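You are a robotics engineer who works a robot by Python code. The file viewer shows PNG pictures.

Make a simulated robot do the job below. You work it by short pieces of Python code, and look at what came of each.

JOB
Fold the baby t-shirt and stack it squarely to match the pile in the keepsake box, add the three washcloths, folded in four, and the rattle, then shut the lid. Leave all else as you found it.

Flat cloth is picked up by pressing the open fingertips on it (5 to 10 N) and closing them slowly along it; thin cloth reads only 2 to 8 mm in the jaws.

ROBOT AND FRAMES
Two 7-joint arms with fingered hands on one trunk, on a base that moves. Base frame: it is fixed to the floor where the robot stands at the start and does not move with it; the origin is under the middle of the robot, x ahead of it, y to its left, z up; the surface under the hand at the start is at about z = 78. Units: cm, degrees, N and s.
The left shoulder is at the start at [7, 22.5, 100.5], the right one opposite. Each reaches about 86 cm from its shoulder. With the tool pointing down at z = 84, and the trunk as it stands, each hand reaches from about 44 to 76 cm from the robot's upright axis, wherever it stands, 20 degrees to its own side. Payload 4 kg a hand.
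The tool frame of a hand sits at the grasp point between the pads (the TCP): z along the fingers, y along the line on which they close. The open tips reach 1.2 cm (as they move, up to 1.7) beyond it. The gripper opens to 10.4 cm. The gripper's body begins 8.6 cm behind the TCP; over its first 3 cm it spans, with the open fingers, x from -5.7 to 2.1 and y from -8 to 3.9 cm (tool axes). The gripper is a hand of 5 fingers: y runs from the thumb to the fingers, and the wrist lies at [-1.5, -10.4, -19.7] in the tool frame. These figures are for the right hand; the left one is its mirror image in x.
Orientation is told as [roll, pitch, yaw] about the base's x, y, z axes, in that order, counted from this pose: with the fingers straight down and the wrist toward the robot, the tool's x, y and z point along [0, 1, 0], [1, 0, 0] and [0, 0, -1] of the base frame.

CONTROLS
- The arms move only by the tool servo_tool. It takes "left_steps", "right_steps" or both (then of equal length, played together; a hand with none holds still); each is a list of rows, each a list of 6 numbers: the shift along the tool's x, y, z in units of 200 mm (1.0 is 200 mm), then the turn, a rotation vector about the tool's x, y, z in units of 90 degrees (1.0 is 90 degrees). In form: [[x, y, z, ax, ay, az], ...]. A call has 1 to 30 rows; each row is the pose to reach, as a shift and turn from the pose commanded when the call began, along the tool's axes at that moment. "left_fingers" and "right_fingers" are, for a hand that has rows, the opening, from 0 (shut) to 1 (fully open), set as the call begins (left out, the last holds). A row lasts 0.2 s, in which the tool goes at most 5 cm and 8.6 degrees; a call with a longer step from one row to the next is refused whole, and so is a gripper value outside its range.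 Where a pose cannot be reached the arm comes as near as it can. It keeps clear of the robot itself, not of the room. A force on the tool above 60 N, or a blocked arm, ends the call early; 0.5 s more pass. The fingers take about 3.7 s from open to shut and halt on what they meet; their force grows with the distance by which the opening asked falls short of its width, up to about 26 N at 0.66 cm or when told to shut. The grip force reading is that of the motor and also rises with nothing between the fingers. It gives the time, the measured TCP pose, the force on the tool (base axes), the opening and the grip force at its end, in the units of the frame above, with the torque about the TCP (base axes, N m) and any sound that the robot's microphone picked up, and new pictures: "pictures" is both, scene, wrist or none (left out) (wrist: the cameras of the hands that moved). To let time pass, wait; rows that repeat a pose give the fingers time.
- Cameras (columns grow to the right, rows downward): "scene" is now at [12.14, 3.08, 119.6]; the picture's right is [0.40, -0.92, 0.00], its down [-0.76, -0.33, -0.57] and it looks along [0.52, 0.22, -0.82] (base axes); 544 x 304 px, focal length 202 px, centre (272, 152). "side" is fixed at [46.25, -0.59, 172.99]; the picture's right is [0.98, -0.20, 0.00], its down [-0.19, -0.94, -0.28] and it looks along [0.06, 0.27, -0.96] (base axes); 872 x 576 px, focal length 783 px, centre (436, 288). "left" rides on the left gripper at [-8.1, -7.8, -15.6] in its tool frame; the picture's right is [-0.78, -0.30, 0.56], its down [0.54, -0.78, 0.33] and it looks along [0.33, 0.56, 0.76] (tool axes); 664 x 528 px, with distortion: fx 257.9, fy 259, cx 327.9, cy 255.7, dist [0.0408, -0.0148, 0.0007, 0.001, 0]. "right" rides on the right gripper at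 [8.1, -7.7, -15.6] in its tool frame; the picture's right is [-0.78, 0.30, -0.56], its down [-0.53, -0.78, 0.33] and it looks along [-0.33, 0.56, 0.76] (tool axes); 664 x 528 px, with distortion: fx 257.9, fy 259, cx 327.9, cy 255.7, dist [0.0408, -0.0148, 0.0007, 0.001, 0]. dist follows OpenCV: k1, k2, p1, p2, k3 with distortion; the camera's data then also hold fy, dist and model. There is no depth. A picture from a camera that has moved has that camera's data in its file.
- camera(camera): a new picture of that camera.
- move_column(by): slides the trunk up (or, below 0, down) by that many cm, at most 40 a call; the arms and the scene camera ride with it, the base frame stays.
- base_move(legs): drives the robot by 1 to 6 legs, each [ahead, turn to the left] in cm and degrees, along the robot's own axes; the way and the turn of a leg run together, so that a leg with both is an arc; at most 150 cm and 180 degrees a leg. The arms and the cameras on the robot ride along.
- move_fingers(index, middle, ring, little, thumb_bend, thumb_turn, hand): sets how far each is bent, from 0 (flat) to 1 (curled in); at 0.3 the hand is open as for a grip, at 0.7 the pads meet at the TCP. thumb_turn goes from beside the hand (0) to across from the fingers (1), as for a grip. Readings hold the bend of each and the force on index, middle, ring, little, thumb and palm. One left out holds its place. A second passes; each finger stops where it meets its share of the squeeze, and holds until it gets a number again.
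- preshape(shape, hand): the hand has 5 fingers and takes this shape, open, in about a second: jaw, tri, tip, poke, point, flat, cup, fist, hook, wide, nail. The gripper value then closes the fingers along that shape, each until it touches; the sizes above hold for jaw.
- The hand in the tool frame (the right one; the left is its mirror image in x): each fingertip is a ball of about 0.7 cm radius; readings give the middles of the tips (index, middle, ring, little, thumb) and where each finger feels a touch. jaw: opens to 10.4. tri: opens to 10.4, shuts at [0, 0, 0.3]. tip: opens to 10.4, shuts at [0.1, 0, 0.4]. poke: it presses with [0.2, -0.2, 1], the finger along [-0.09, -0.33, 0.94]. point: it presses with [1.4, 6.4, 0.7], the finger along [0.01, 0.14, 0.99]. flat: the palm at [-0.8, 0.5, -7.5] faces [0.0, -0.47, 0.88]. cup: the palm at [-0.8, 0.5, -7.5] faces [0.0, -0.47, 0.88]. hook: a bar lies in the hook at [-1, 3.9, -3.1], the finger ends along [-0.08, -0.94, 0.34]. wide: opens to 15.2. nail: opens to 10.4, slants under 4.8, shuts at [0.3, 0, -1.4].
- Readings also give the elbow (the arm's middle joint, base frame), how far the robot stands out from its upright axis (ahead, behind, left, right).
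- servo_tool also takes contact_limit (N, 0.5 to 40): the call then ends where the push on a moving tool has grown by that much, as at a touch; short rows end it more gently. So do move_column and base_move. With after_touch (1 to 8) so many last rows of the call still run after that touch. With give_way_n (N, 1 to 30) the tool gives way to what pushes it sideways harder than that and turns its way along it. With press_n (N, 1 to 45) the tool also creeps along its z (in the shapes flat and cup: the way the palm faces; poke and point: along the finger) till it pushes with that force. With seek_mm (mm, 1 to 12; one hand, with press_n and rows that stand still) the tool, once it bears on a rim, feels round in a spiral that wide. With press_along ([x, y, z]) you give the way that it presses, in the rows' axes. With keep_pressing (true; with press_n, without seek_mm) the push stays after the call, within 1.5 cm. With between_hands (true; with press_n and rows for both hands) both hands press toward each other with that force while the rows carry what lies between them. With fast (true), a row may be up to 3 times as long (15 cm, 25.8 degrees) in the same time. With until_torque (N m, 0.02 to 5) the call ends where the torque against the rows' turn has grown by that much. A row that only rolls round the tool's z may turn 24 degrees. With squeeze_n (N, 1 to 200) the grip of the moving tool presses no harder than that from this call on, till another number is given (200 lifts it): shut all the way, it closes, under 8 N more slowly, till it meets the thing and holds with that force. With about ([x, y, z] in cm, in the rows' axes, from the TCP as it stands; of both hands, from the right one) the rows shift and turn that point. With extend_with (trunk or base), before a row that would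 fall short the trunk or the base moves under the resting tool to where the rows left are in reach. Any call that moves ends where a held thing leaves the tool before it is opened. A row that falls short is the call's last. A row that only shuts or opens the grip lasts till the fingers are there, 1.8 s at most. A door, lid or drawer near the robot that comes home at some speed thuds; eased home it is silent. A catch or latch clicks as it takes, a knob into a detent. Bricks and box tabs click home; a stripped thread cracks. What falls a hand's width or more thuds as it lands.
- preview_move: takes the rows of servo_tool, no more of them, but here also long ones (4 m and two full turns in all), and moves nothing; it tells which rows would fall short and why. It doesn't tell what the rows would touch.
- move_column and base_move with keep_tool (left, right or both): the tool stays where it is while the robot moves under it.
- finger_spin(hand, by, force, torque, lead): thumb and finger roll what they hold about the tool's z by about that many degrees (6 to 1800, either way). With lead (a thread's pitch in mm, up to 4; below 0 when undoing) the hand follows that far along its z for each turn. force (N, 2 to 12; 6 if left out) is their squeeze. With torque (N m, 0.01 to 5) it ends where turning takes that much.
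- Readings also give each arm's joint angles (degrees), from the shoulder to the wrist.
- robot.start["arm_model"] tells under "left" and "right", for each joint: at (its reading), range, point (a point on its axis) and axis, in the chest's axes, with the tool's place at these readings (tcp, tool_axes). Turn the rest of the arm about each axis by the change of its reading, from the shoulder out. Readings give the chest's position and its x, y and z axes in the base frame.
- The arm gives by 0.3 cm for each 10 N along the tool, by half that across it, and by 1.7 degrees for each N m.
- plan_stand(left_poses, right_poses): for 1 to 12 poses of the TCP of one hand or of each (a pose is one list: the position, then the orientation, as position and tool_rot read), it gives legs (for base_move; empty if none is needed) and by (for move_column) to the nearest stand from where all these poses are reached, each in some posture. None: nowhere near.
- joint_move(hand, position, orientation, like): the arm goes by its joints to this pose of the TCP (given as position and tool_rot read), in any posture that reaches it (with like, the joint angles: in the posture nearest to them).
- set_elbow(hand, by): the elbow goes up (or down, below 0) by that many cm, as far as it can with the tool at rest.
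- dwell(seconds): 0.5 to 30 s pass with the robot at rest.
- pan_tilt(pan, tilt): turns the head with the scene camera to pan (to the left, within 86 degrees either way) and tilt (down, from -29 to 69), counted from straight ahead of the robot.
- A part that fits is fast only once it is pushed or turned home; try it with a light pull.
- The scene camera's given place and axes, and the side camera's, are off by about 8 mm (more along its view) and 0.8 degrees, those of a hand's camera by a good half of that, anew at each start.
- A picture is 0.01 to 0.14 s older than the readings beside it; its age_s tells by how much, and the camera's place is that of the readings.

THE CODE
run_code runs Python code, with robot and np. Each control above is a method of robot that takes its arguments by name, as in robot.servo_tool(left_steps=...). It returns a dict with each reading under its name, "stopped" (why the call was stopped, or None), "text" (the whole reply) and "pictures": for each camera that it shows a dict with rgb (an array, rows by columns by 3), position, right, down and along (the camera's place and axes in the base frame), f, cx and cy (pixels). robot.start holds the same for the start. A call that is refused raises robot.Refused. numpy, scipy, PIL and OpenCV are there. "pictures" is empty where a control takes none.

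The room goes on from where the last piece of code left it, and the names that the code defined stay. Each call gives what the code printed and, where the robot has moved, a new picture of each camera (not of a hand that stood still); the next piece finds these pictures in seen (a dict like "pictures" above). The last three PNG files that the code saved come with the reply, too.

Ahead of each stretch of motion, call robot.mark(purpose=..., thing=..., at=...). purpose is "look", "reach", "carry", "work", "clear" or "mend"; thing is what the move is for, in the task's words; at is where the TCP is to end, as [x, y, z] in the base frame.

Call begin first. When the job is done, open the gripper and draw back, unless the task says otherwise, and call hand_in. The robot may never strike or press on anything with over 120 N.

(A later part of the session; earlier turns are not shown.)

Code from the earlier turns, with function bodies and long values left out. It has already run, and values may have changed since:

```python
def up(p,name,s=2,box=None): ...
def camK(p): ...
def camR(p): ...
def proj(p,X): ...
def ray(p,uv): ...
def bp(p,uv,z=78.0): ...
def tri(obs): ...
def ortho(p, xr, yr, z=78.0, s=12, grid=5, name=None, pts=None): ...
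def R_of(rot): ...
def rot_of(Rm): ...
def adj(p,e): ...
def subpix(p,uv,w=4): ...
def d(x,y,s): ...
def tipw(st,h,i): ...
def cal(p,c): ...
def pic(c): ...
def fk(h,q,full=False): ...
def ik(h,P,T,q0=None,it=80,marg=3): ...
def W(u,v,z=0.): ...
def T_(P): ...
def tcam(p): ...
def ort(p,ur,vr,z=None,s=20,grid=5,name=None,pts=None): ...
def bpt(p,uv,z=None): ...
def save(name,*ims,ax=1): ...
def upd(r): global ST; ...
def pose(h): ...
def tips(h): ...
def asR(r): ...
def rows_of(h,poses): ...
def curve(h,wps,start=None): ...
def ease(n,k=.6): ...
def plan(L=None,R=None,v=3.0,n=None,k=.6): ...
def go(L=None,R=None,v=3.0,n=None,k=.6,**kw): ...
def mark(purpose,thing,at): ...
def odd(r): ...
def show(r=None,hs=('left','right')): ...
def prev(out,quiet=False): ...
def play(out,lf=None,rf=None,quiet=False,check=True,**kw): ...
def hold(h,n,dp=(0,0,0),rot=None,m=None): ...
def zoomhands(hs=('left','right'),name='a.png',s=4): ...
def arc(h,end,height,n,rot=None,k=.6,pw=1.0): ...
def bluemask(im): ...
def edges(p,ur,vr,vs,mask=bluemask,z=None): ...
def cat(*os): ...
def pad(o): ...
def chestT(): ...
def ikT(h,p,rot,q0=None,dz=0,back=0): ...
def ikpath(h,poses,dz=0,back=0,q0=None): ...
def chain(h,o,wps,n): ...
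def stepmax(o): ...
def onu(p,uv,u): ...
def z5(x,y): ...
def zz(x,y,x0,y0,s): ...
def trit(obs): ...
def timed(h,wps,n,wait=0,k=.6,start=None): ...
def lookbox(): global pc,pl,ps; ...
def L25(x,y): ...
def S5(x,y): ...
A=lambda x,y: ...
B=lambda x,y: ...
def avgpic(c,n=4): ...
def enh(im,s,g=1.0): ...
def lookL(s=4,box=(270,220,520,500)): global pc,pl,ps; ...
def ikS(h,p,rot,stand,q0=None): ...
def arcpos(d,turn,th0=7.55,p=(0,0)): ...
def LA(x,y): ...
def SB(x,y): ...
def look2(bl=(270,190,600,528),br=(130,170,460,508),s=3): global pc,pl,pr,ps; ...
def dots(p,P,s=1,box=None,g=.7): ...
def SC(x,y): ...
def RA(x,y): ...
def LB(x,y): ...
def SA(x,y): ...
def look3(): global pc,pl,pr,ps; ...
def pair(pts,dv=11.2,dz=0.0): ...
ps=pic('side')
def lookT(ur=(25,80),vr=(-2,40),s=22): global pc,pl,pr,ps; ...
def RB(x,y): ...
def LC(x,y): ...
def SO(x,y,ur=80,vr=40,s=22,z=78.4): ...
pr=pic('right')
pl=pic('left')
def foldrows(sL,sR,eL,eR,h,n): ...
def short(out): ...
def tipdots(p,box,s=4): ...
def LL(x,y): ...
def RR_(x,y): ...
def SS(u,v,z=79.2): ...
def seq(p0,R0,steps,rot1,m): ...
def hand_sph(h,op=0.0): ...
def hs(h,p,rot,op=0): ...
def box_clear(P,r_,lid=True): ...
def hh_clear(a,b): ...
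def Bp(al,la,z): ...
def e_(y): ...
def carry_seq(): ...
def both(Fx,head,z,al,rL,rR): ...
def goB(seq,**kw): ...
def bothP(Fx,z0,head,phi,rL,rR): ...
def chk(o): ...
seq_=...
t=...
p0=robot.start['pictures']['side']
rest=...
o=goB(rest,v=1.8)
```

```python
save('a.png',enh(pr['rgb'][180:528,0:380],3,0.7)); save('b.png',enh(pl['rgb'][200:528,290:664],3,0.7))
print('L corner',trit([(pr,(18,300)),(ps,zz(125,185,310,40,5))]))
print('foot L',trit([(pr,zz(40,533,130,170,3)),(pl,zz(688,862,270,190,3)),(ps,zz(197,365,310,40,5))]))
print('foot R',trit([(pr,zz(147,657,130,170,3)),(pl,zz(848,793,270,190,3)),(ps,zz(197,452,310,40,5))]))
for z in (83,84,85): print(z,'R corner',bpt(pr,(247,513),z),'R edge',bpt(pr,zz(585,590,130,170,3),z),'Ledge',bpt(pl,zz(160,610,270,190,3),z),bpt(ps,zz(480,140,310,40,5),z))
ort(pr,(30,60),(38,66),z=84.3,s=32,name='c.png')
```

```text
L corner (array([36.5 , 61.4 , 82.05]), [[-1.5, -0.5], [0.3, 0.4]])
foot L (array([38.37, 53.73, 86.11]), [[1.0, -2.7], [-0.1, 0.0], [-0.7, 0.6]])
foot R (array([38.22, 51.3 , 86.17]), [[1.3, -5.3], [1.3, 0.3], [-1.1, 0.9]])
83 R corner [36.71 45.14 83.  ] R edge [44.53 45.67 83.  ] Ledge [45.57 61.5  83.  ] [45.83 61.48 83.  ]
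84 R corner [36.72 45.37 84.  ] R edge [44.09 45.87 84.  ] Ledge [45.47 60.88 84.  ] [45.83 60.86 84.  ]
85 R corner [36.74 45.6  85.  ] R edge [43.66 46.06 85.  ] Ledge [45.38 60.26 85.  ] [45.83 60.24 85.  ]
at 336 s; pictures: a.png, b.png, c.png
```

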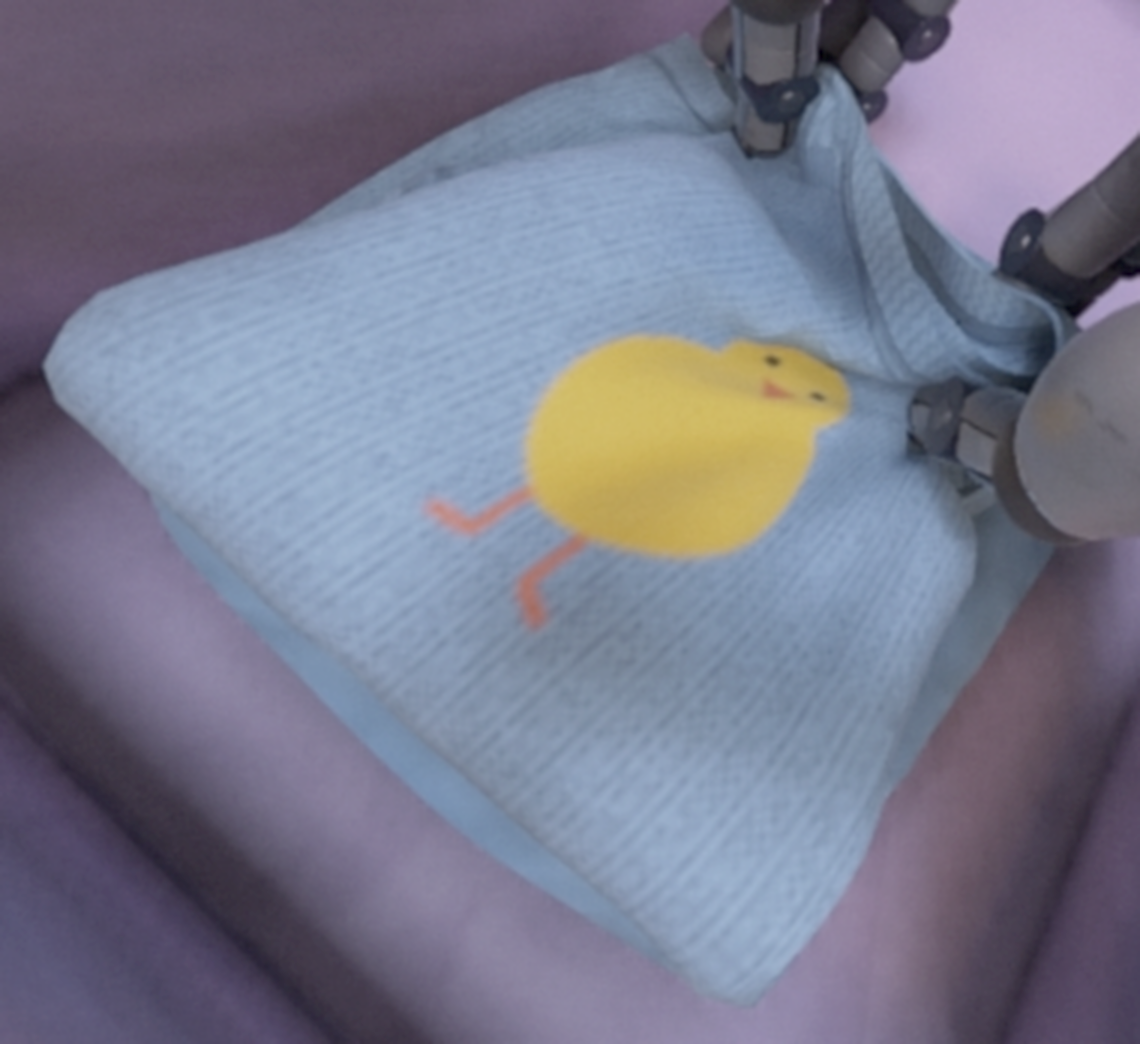

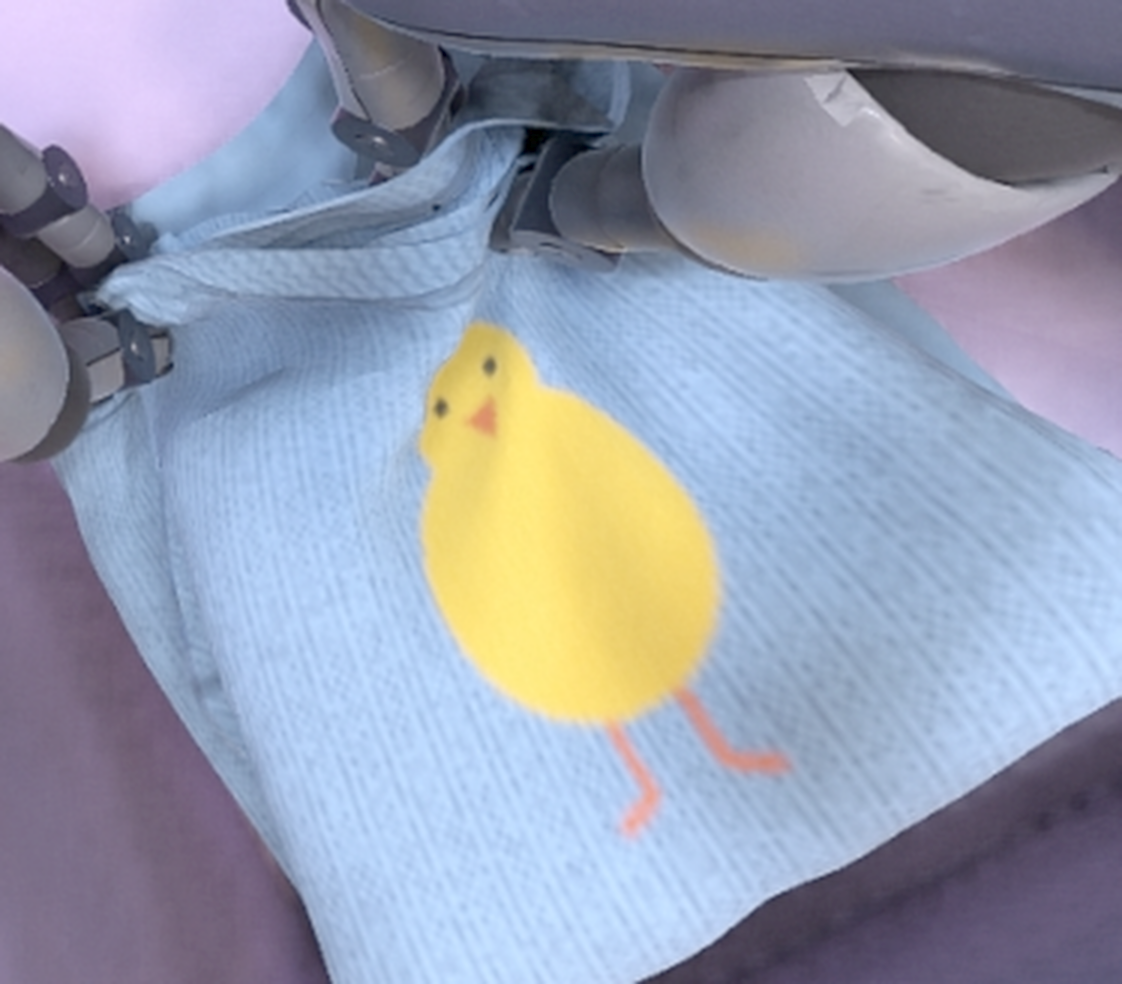

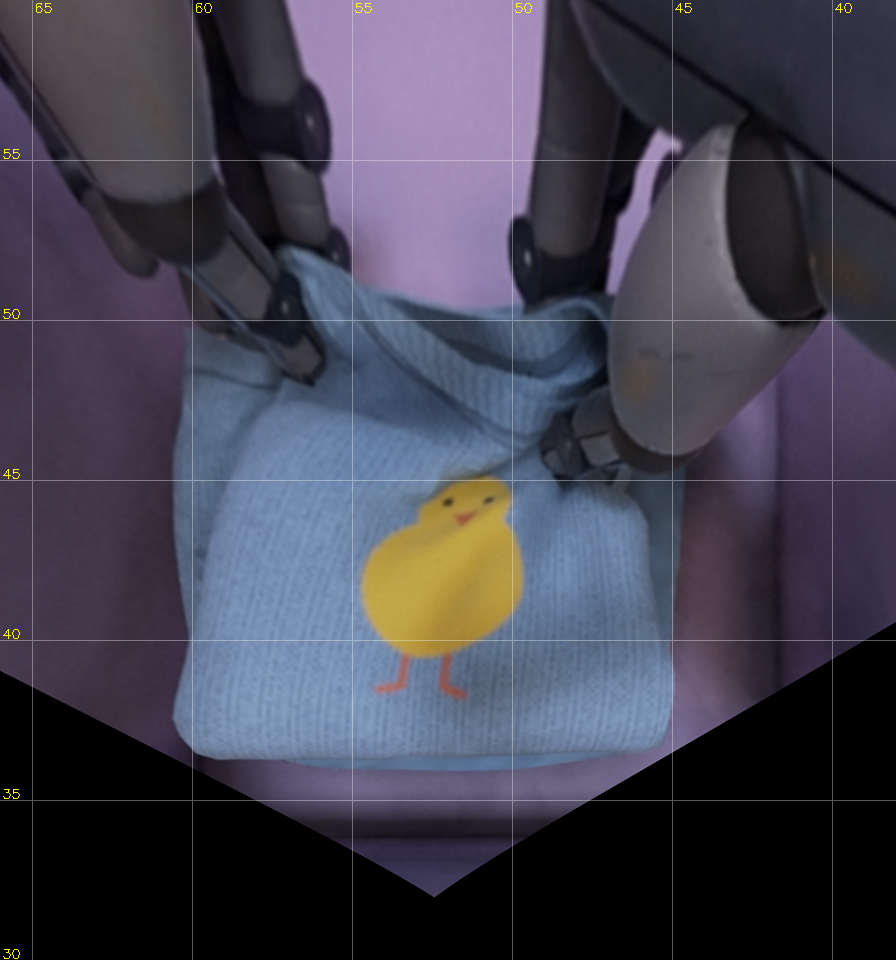

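```python
mark('carry','baby t-shirt',(50.3,55.5,85.2))
o=plan(L=[((50.1,56.2,85.7),[-2,10,-10]),((50.3,55.5,85.4),[-3,10,-10])],R=[((47.3,48,85.7),[14,-7,18]),((47.5,47.3,85.4),[14,-7,17])],n=4)
r=play(o,quiet=True)
mark('clear','baby t-shirt',(53.3,55.2,86))
pL,RL=pose('left'); pR,RR=pose('right')
fw=[0.3,0.8,1.4,2.0,2.6,3.1,3.5,3.7]
o={'left':seq(pL,RL,[[f_*0.85,0,0.05*f_] for f_ in fw],[-3,8,-10],6),'right':seq(pR,RR,[[f_*1.1,0.1*f_,0.12*f_] for f_ in fw],[14,-7,16],6)}
chk(o)
r=play(o,lf=0.35,rf=0.4)
look2()
ort(pr,(30,60),(38,66),z=84.6,s=32,name='c.png')
```

```text
hh 1.9 box [np.float64(2.8), np.float64(2.1)]
t 339.8 stopped: None {'stops so far': 1}
  left [53.45 55.48 85.07] [-3.4   8.   -9.95] F [-0.01  3.13 -0.1 ] w 3.71 gf 0.0 [0.1, 0.1, 0.0, 0.1, 0.1, 0.0]
  right [51.78 47.62 85.25] [13.9  -6.8  15.85] F [-0.35  0.36 -0.9 ] w 2.69 gf 1.8 [0.0, 0.0, 0.0, 0.1, 0.0, 0.0]
at 340 s; pictures: scene, right, left, side, a.png, b.png, c.png
```

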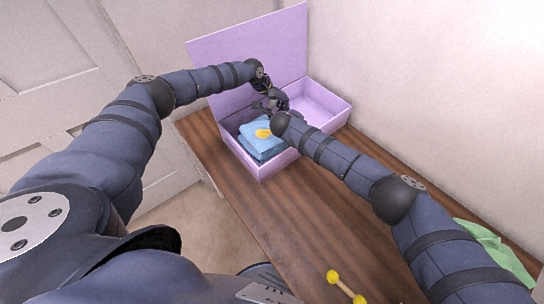

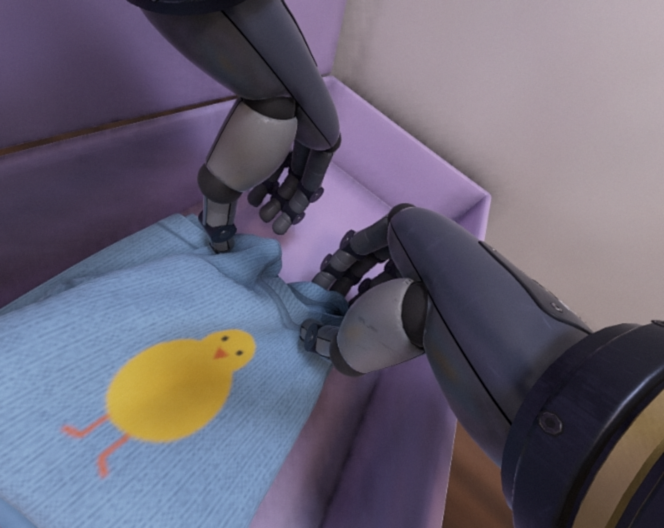

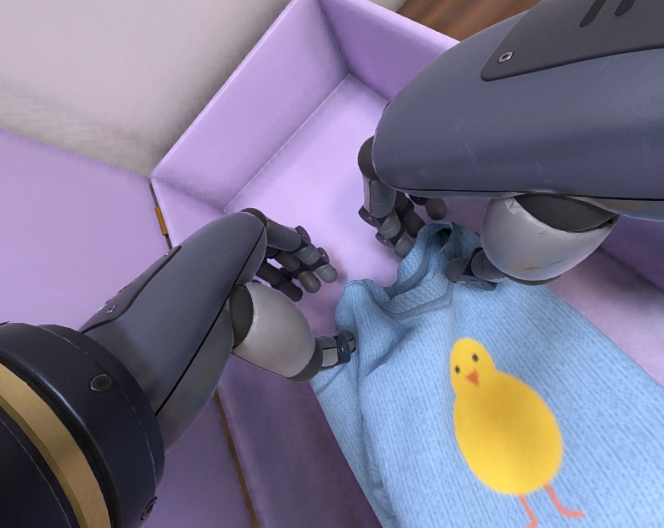

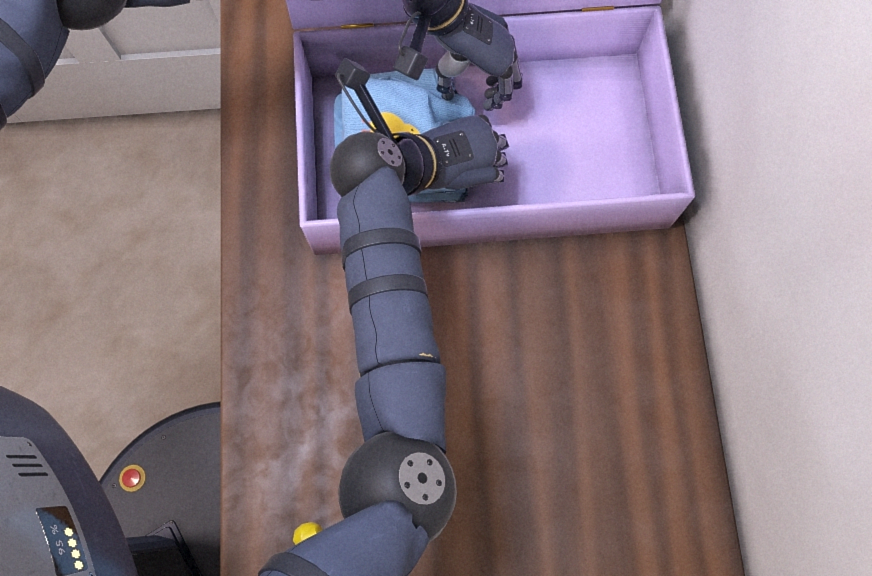

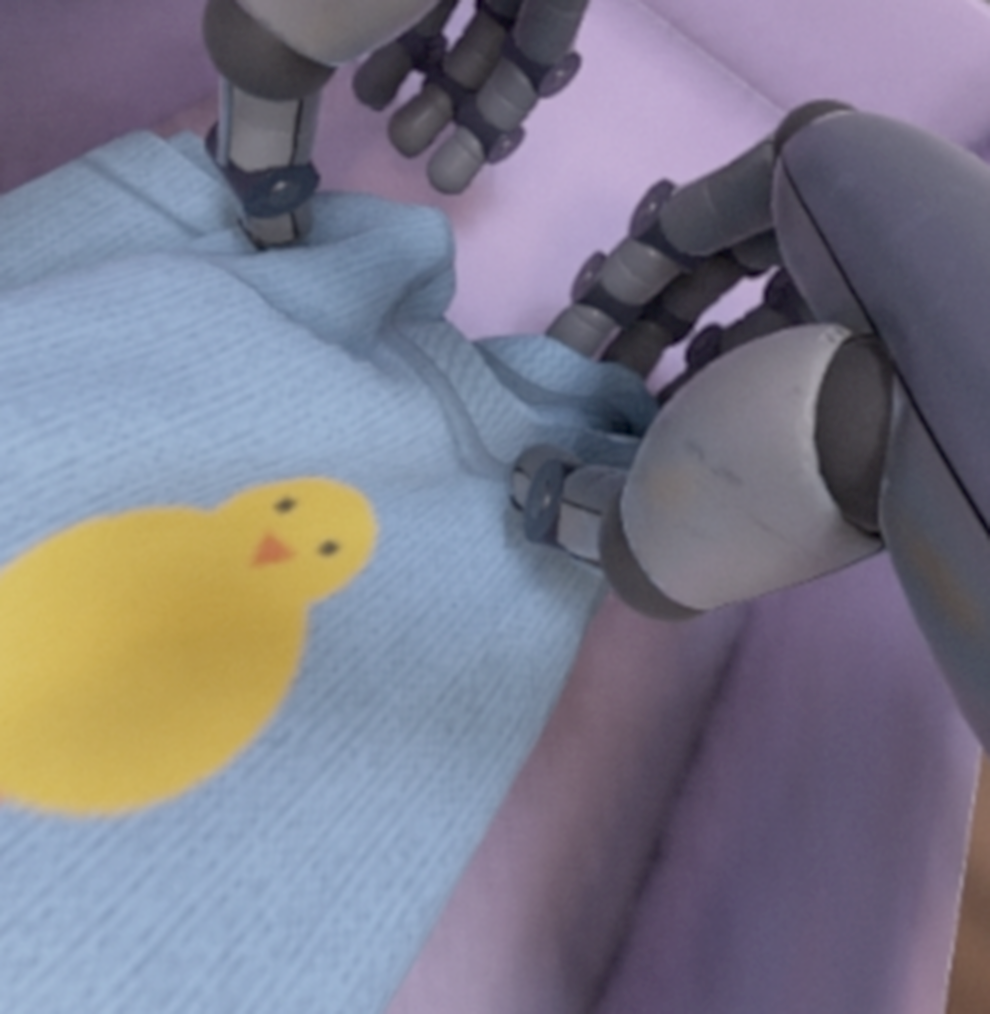

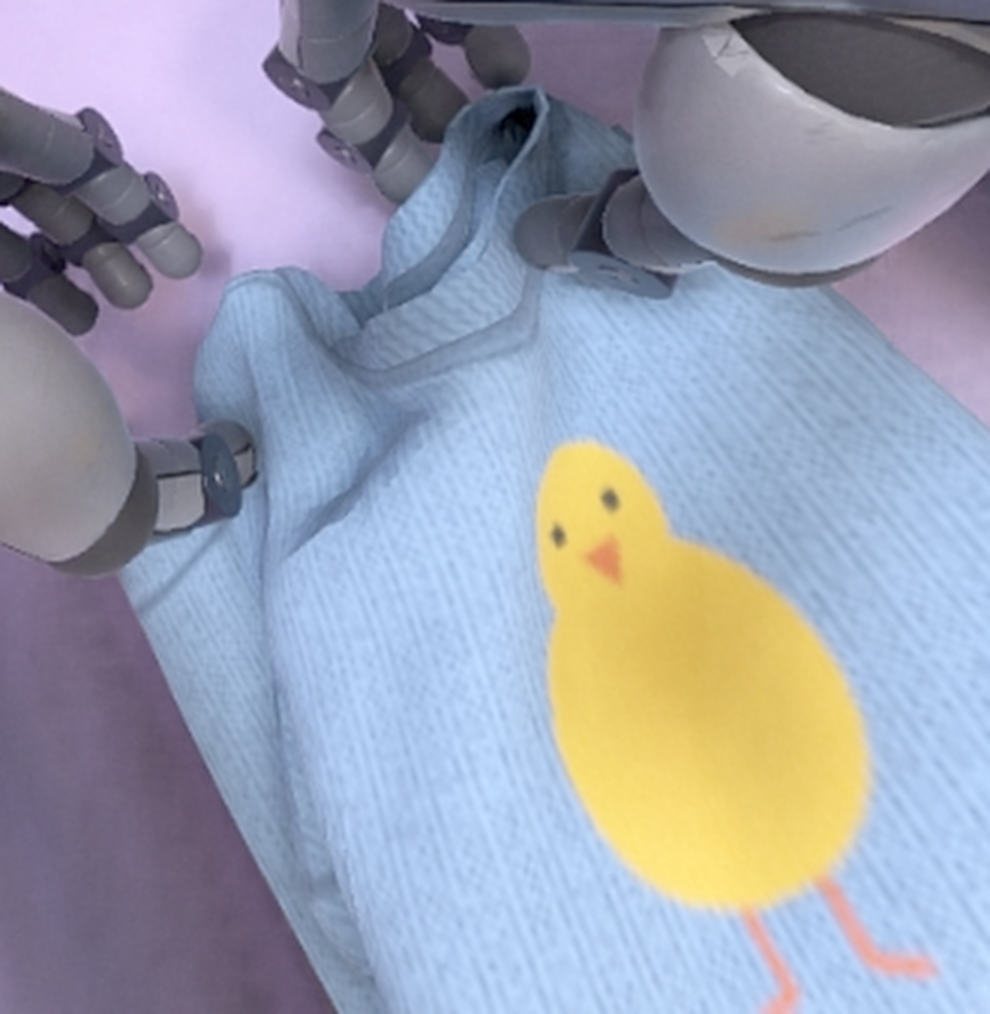

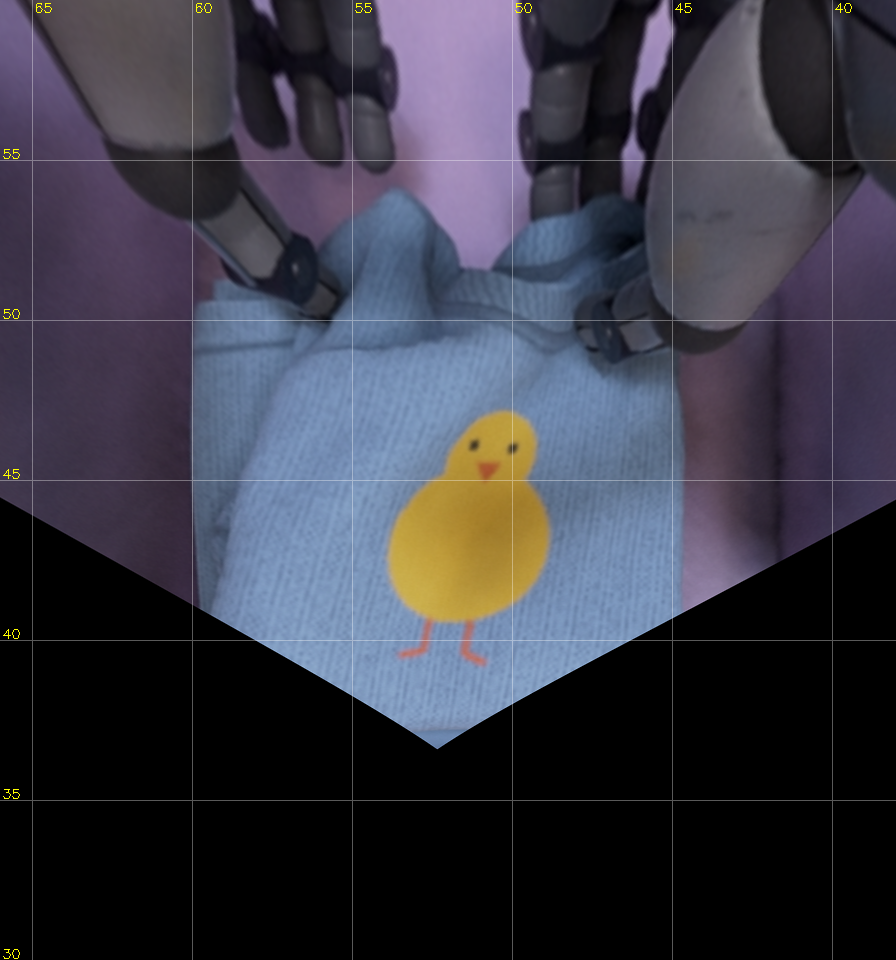

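```python
print(tips('right').round(1))
mark('clear','baby t-shirt',(54,55,94))
o=plan(L=[((53.6,55.6,87.5),[-3,6,-10]),((54,55.5,94),[-2,-5,-10])],R=[((52.3,47.5,86.8),[14,-8,16]),((53,46.5,89.5),[14,-12,17]),((54,42,96),[14,-22,20])],n=8)
chk(o)
r=play(o,lf=0.35,rf=0.42)
look2()
ort(pr,(30,60),(38,66),z=84.6,s=32,name='b.png')
```

```text
[[53.1 48.6 85.3]
 [53.9 47.2 84.9]
 [54.  45.4 84.6]
 [54.7 43.9 85.6]
 [50.4 47.3 85. ]]
hh 1.4 box [np.float64(2.8), np.float64(2.7)]
t 342.4 stopped: None {'stops so far': 1}
  left [54.04 55.59 94.02] [ -1.8   -5.2  -10.15] F [ 0.82  2.93 -0.7 ] w 3.69 gf 0.0 [0.1, 0.0, 0.0, 0.1, 0.0, 0.0]
  right [54.03 42.   95.98] [ 13.7  -22.    20.25] F [ 0.09  1.63 -1.5 ] w 4.15 gf 0.1 [0.0, 0.0, 0.0, 0.0, 0.0, 0.1]
at 342 s; pictures: scene, right, left, side, a.png, c.png, b.png
```

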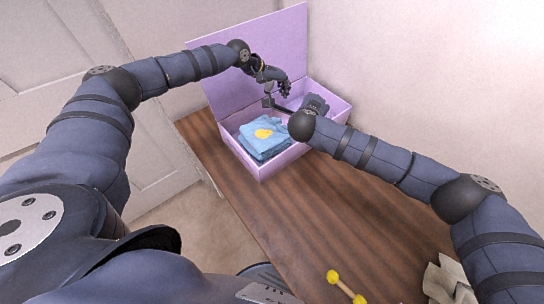

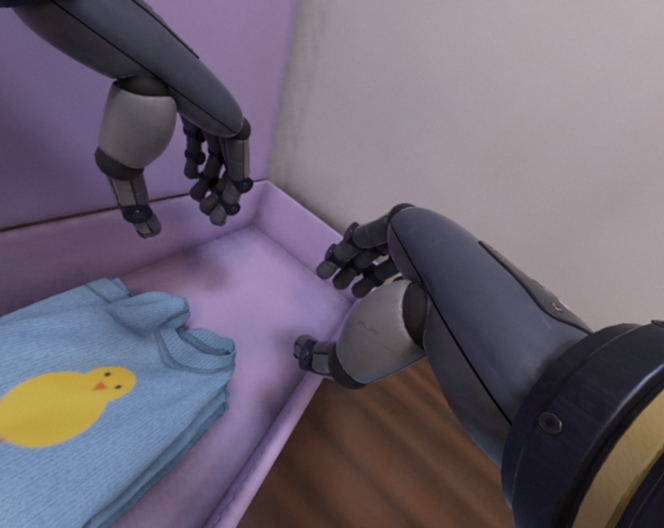

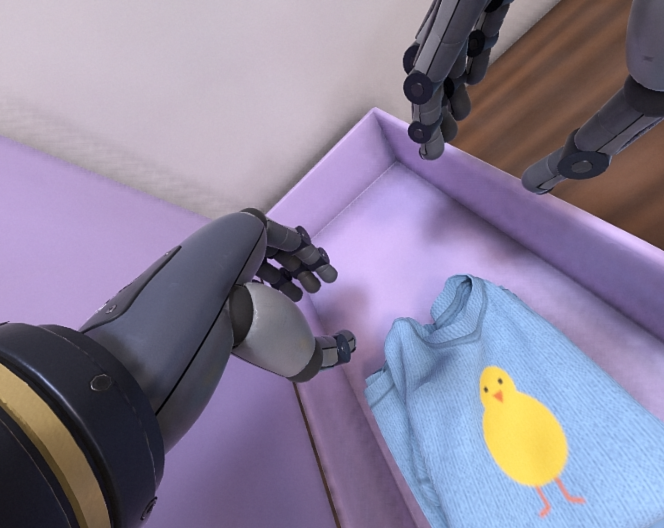

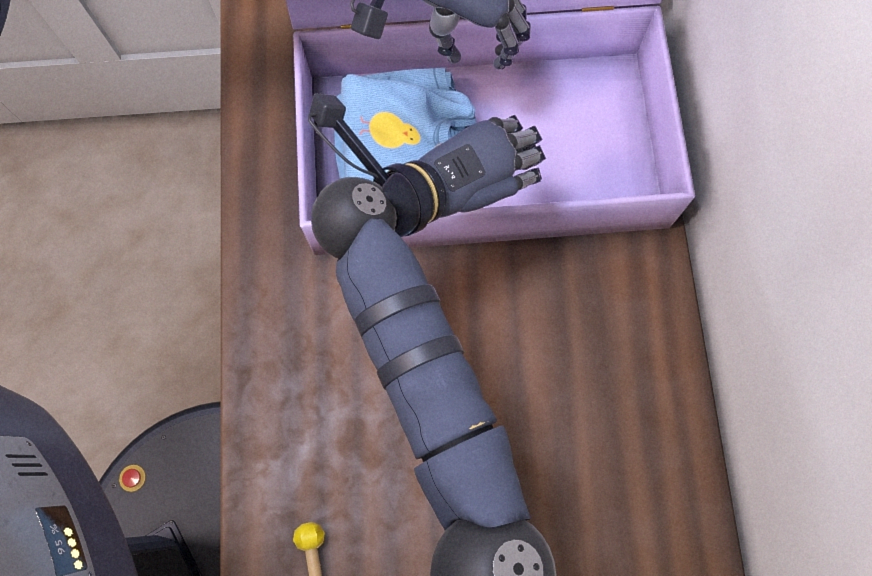

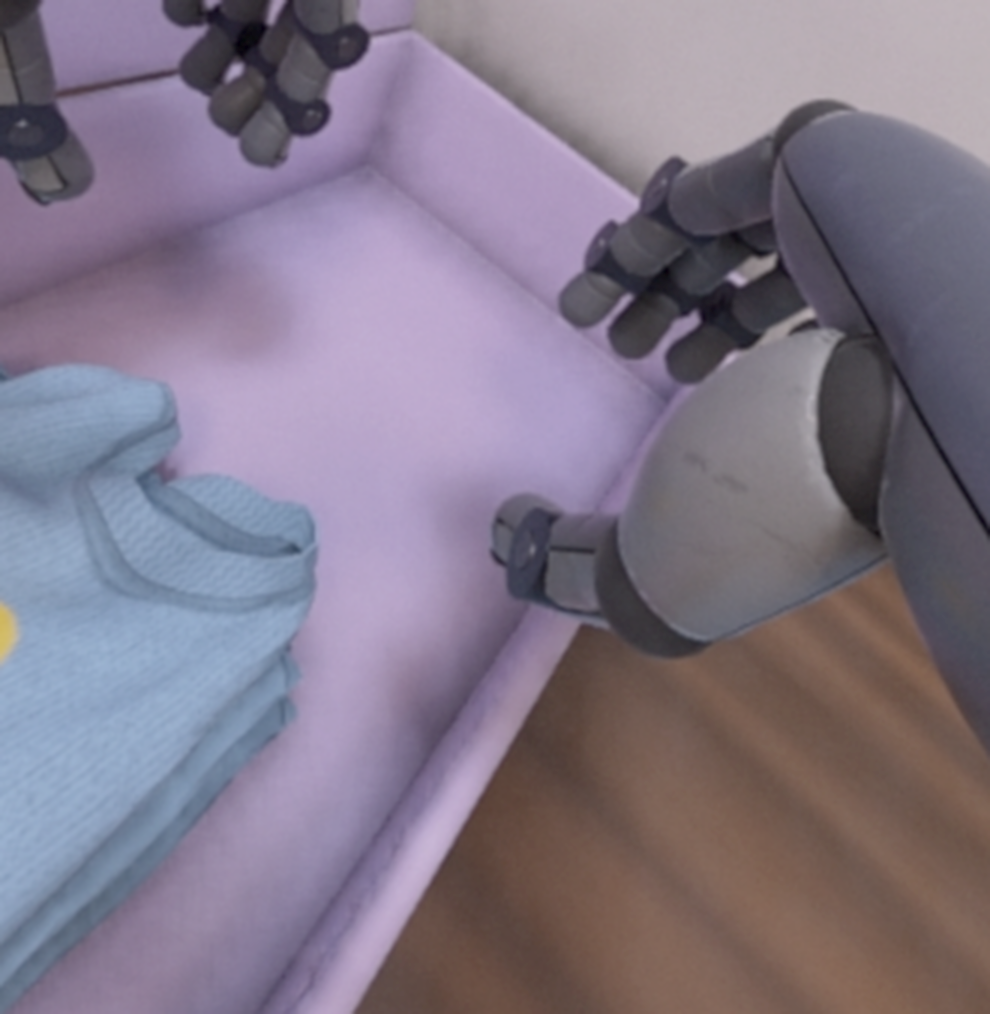

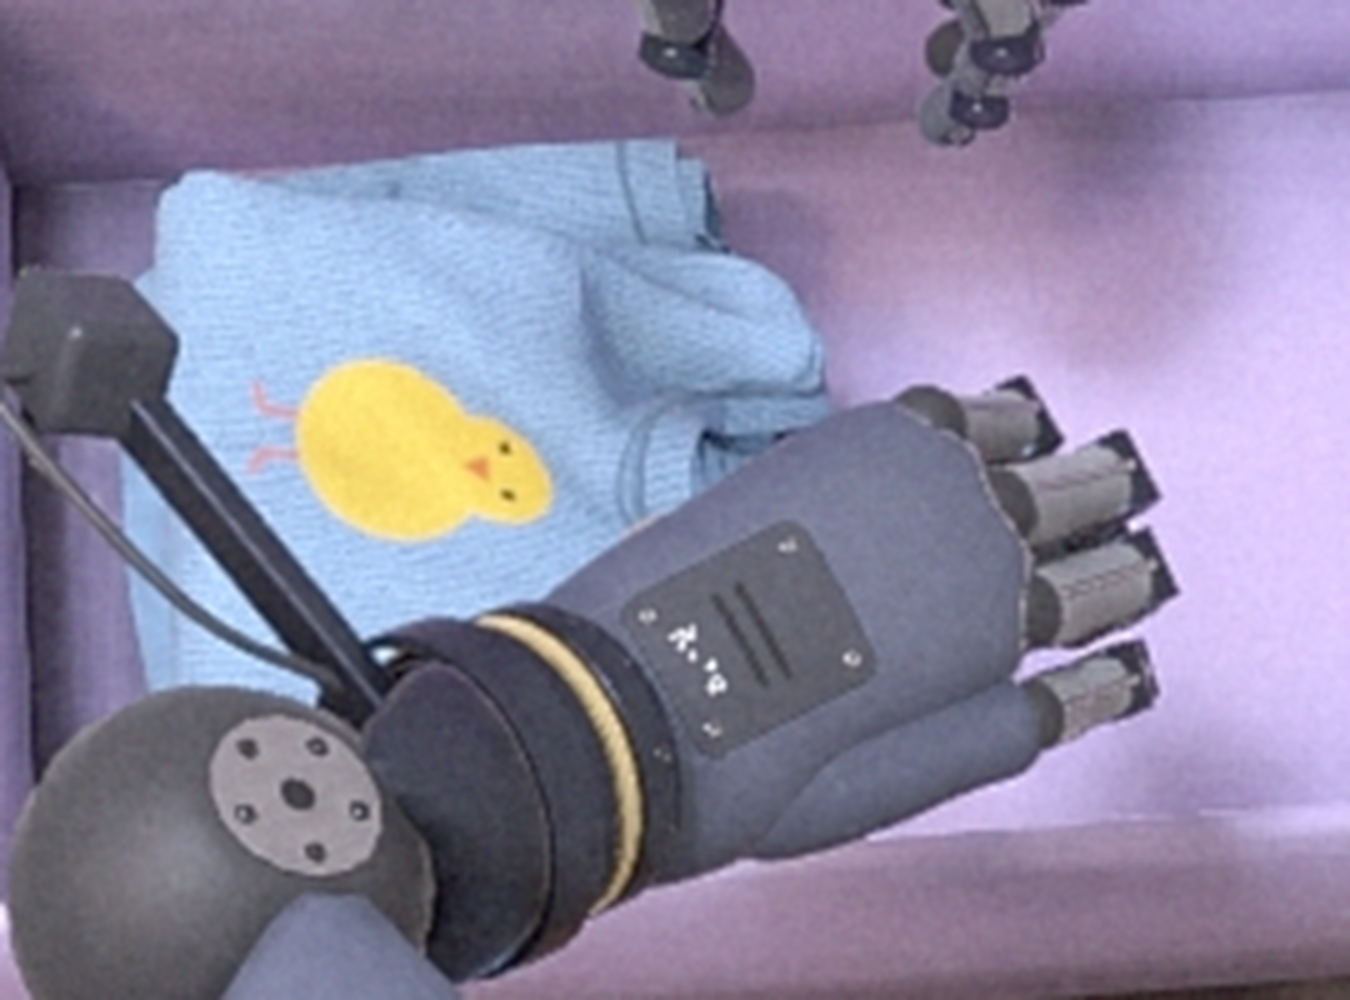

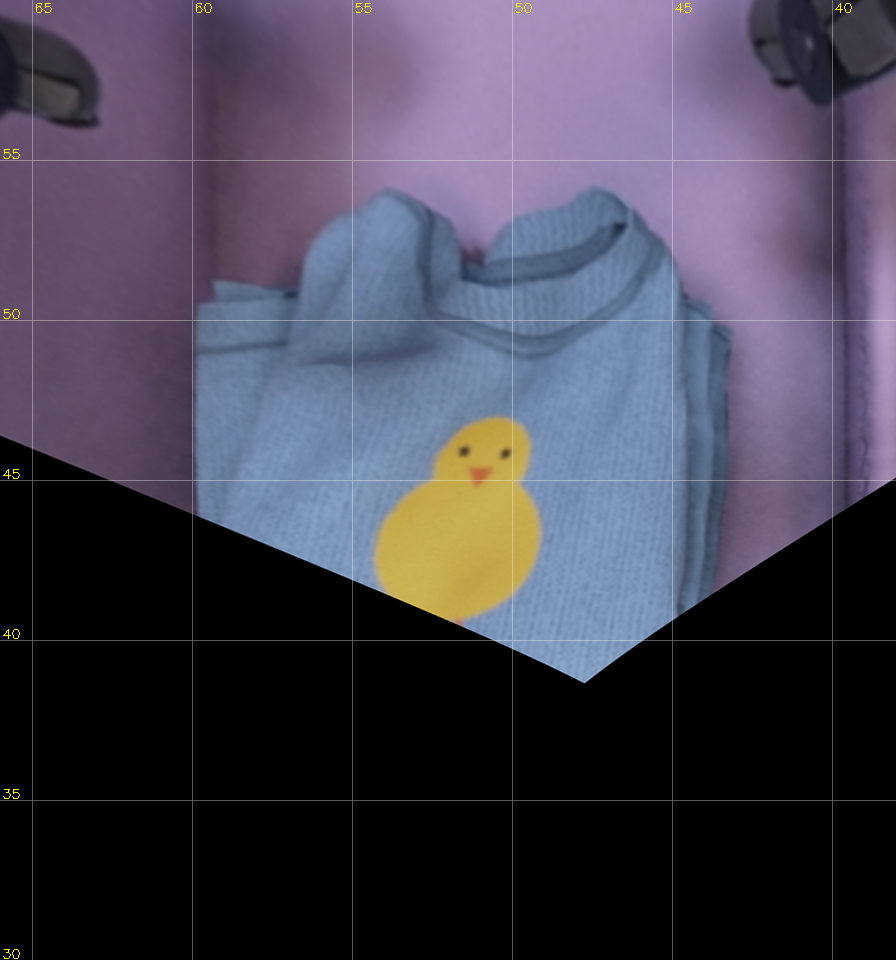

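```python
save('a.png',enh(pl['rgb'][255:450,350:545],6,0.7)); save('b.png',enh(pr['rgb'][260:440,70:250],6,0.7))
print('tip',trit([(pr,(187,301)),(ps,zz(820,350,310,40,5)),(pl,(396,319))]))
print('beak',trit([(pr,(100,386)),(ps,zz(480,467,310,40,5)),(pl,(499,397))]))
print('hem corner',trit([(pr,(108,278)),(ps,zz(675,142,310,40,5)),(pl,(365,389))]))
```

```text
tip (array([54.04, 53.7 , 84.63]), [[-1.2, -2.2], [0.8, 1.0], [1.7, 0.5]])
beak (array([45.19, 50.95, 85.01]), [[0.8, -2.2], [-0.3, 0.9], [0.5, 0.9]])
hem corner (array([50.86, 60.18, 84.05]), [[-1.1, -1.4], [0.5, 1.3], [0.0, 0.5]])
at 342 s; pictures: a.png, b.png
```

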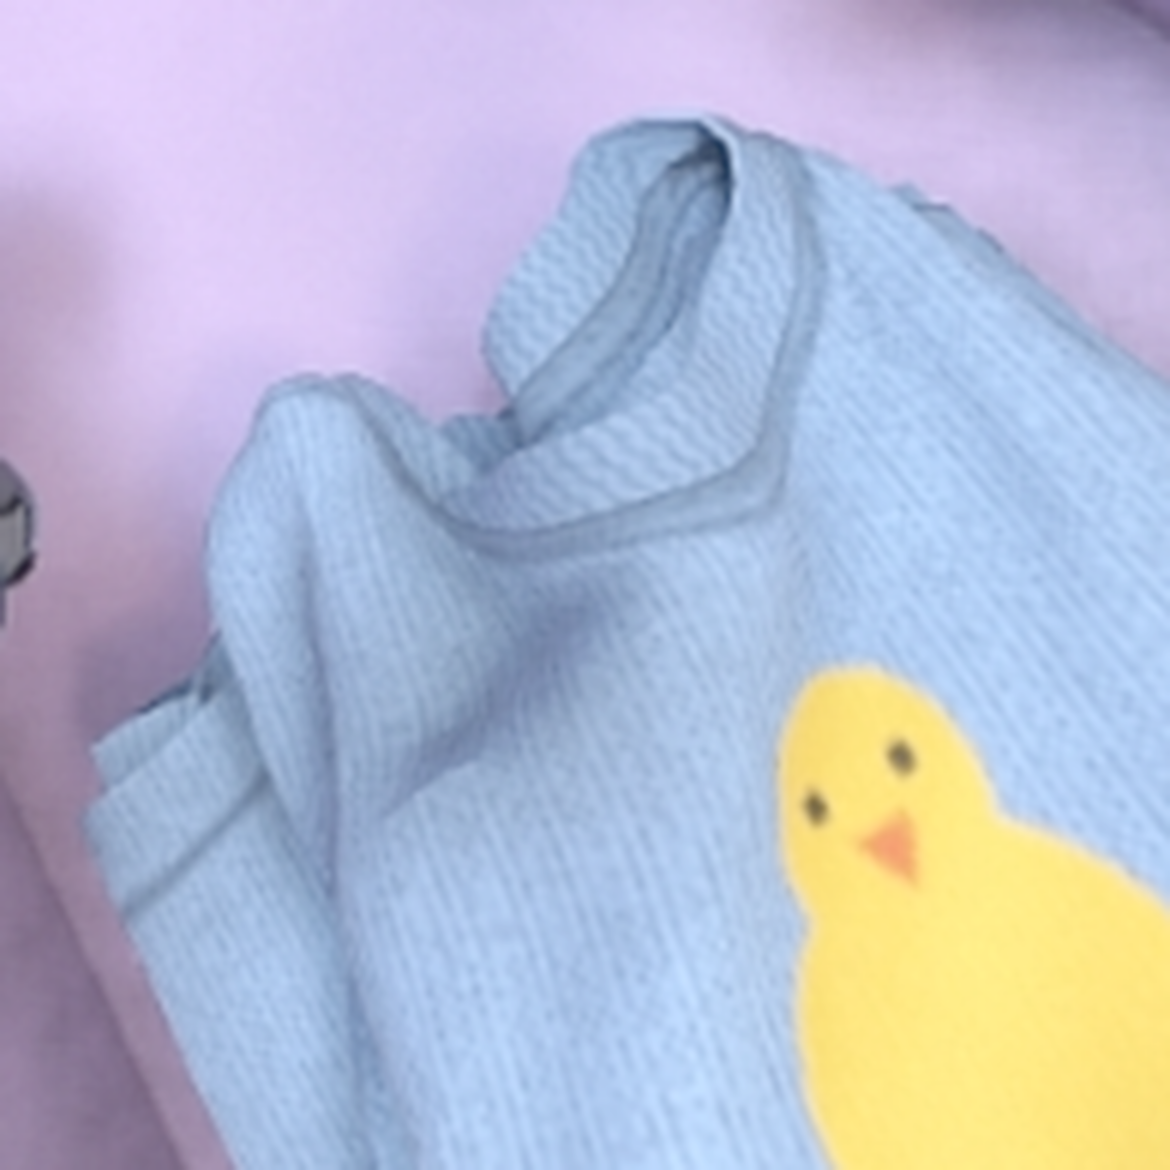

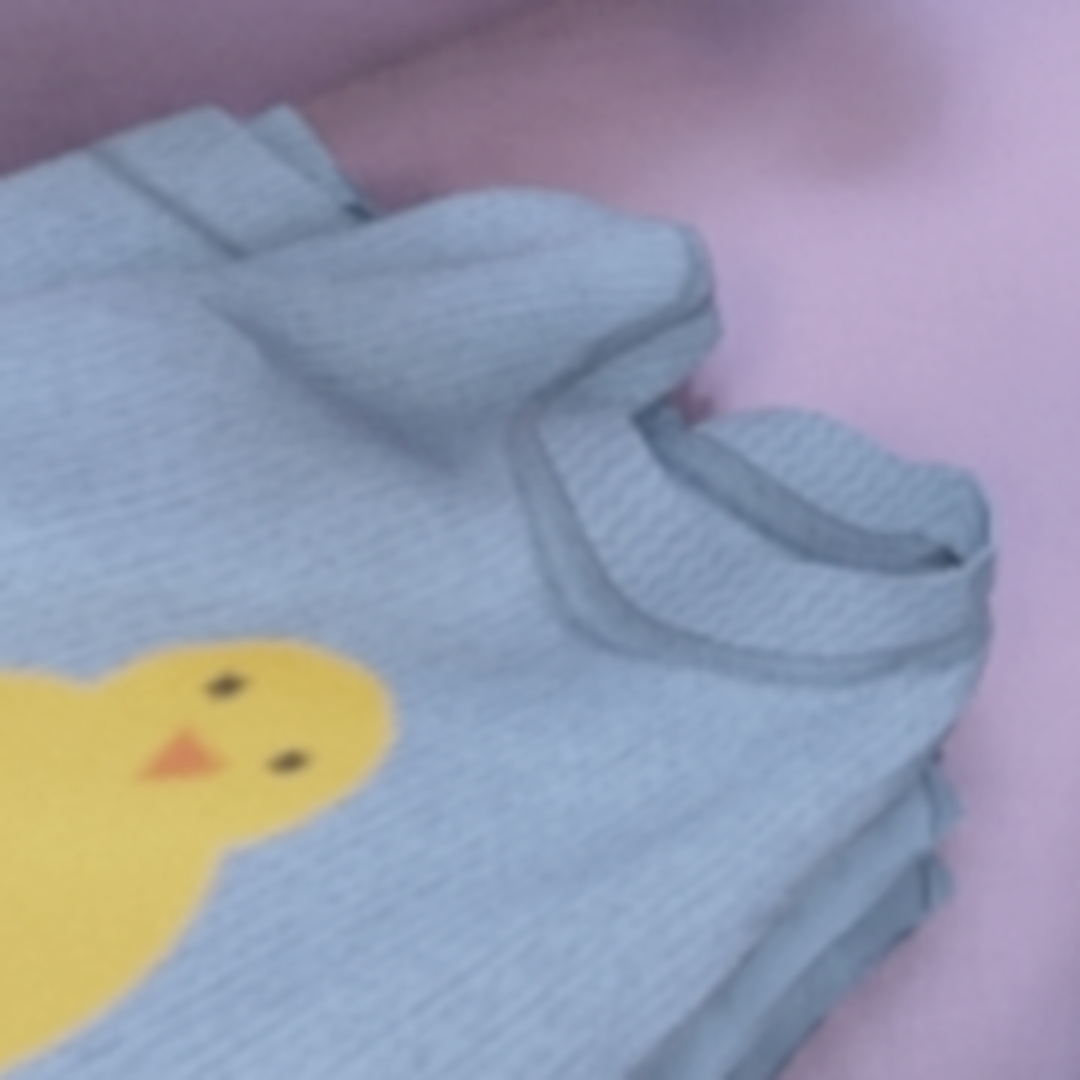

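```python
mark('mend','baby t-shirt',(52.3,54.6,85))
rl=[-2,12,-10]
o=plan(L=[((54.2,54.8,88.5),[-2,6,-10]),((54.1,54.4,84.9),rl)],R=[((55,32,98),[10,-22,18]),((56,18,98),[5,-20,12])],n=10)
chk(o)
r=play(o,lf=0.35)
print(tips('left').round(1))
r=play({'left':hold('left',8,(*(-1.5*e_(-10))[:2],0),m=6)},lf=0)
lookL(4,(250,220,520,480))
```

```text
hh 6.6 box [np.float64(3.4), np.float64(6.9)]
t 344.8 stopped: None {'stops so far': 1}
  left [54.06 54.3  84.94] [ -1.9   12.1  -10.05] F [-1.34  4.06  0.8 ] w 3.69 gf 0.1 [0.0, 0.0, 0.0, 0.0, 0.0, 0.1]
  right [55.92 17.97 97.99] [  5.3  -19.9   11.75] F [ 0.    1.51 -0.3 ] w 4.15 gf 0.1 [0.0, 0.1, 0.1, 0.1, 0.0, 0.0]
[[56.3 53.3 84.1]
 [56.7 55.  84. ]
 [56.9 56.6 84.4]
 [57.6 58.1 85.4]
 [51.5 54.7 85.2]]
t 346.9 stopped: None {'stops so far': 1}
  left [52.61 54.6  84.98] [ -1.9   12.1  -10.05] F [ 0.48  2.48 -0.5 ] w 0.0 gf 14.0 [0.0, 0.0, 0.1, 0.1, 0.0, 0.1]
at 347 s; pictures: scene, right, left, side, a.png, b.png
```

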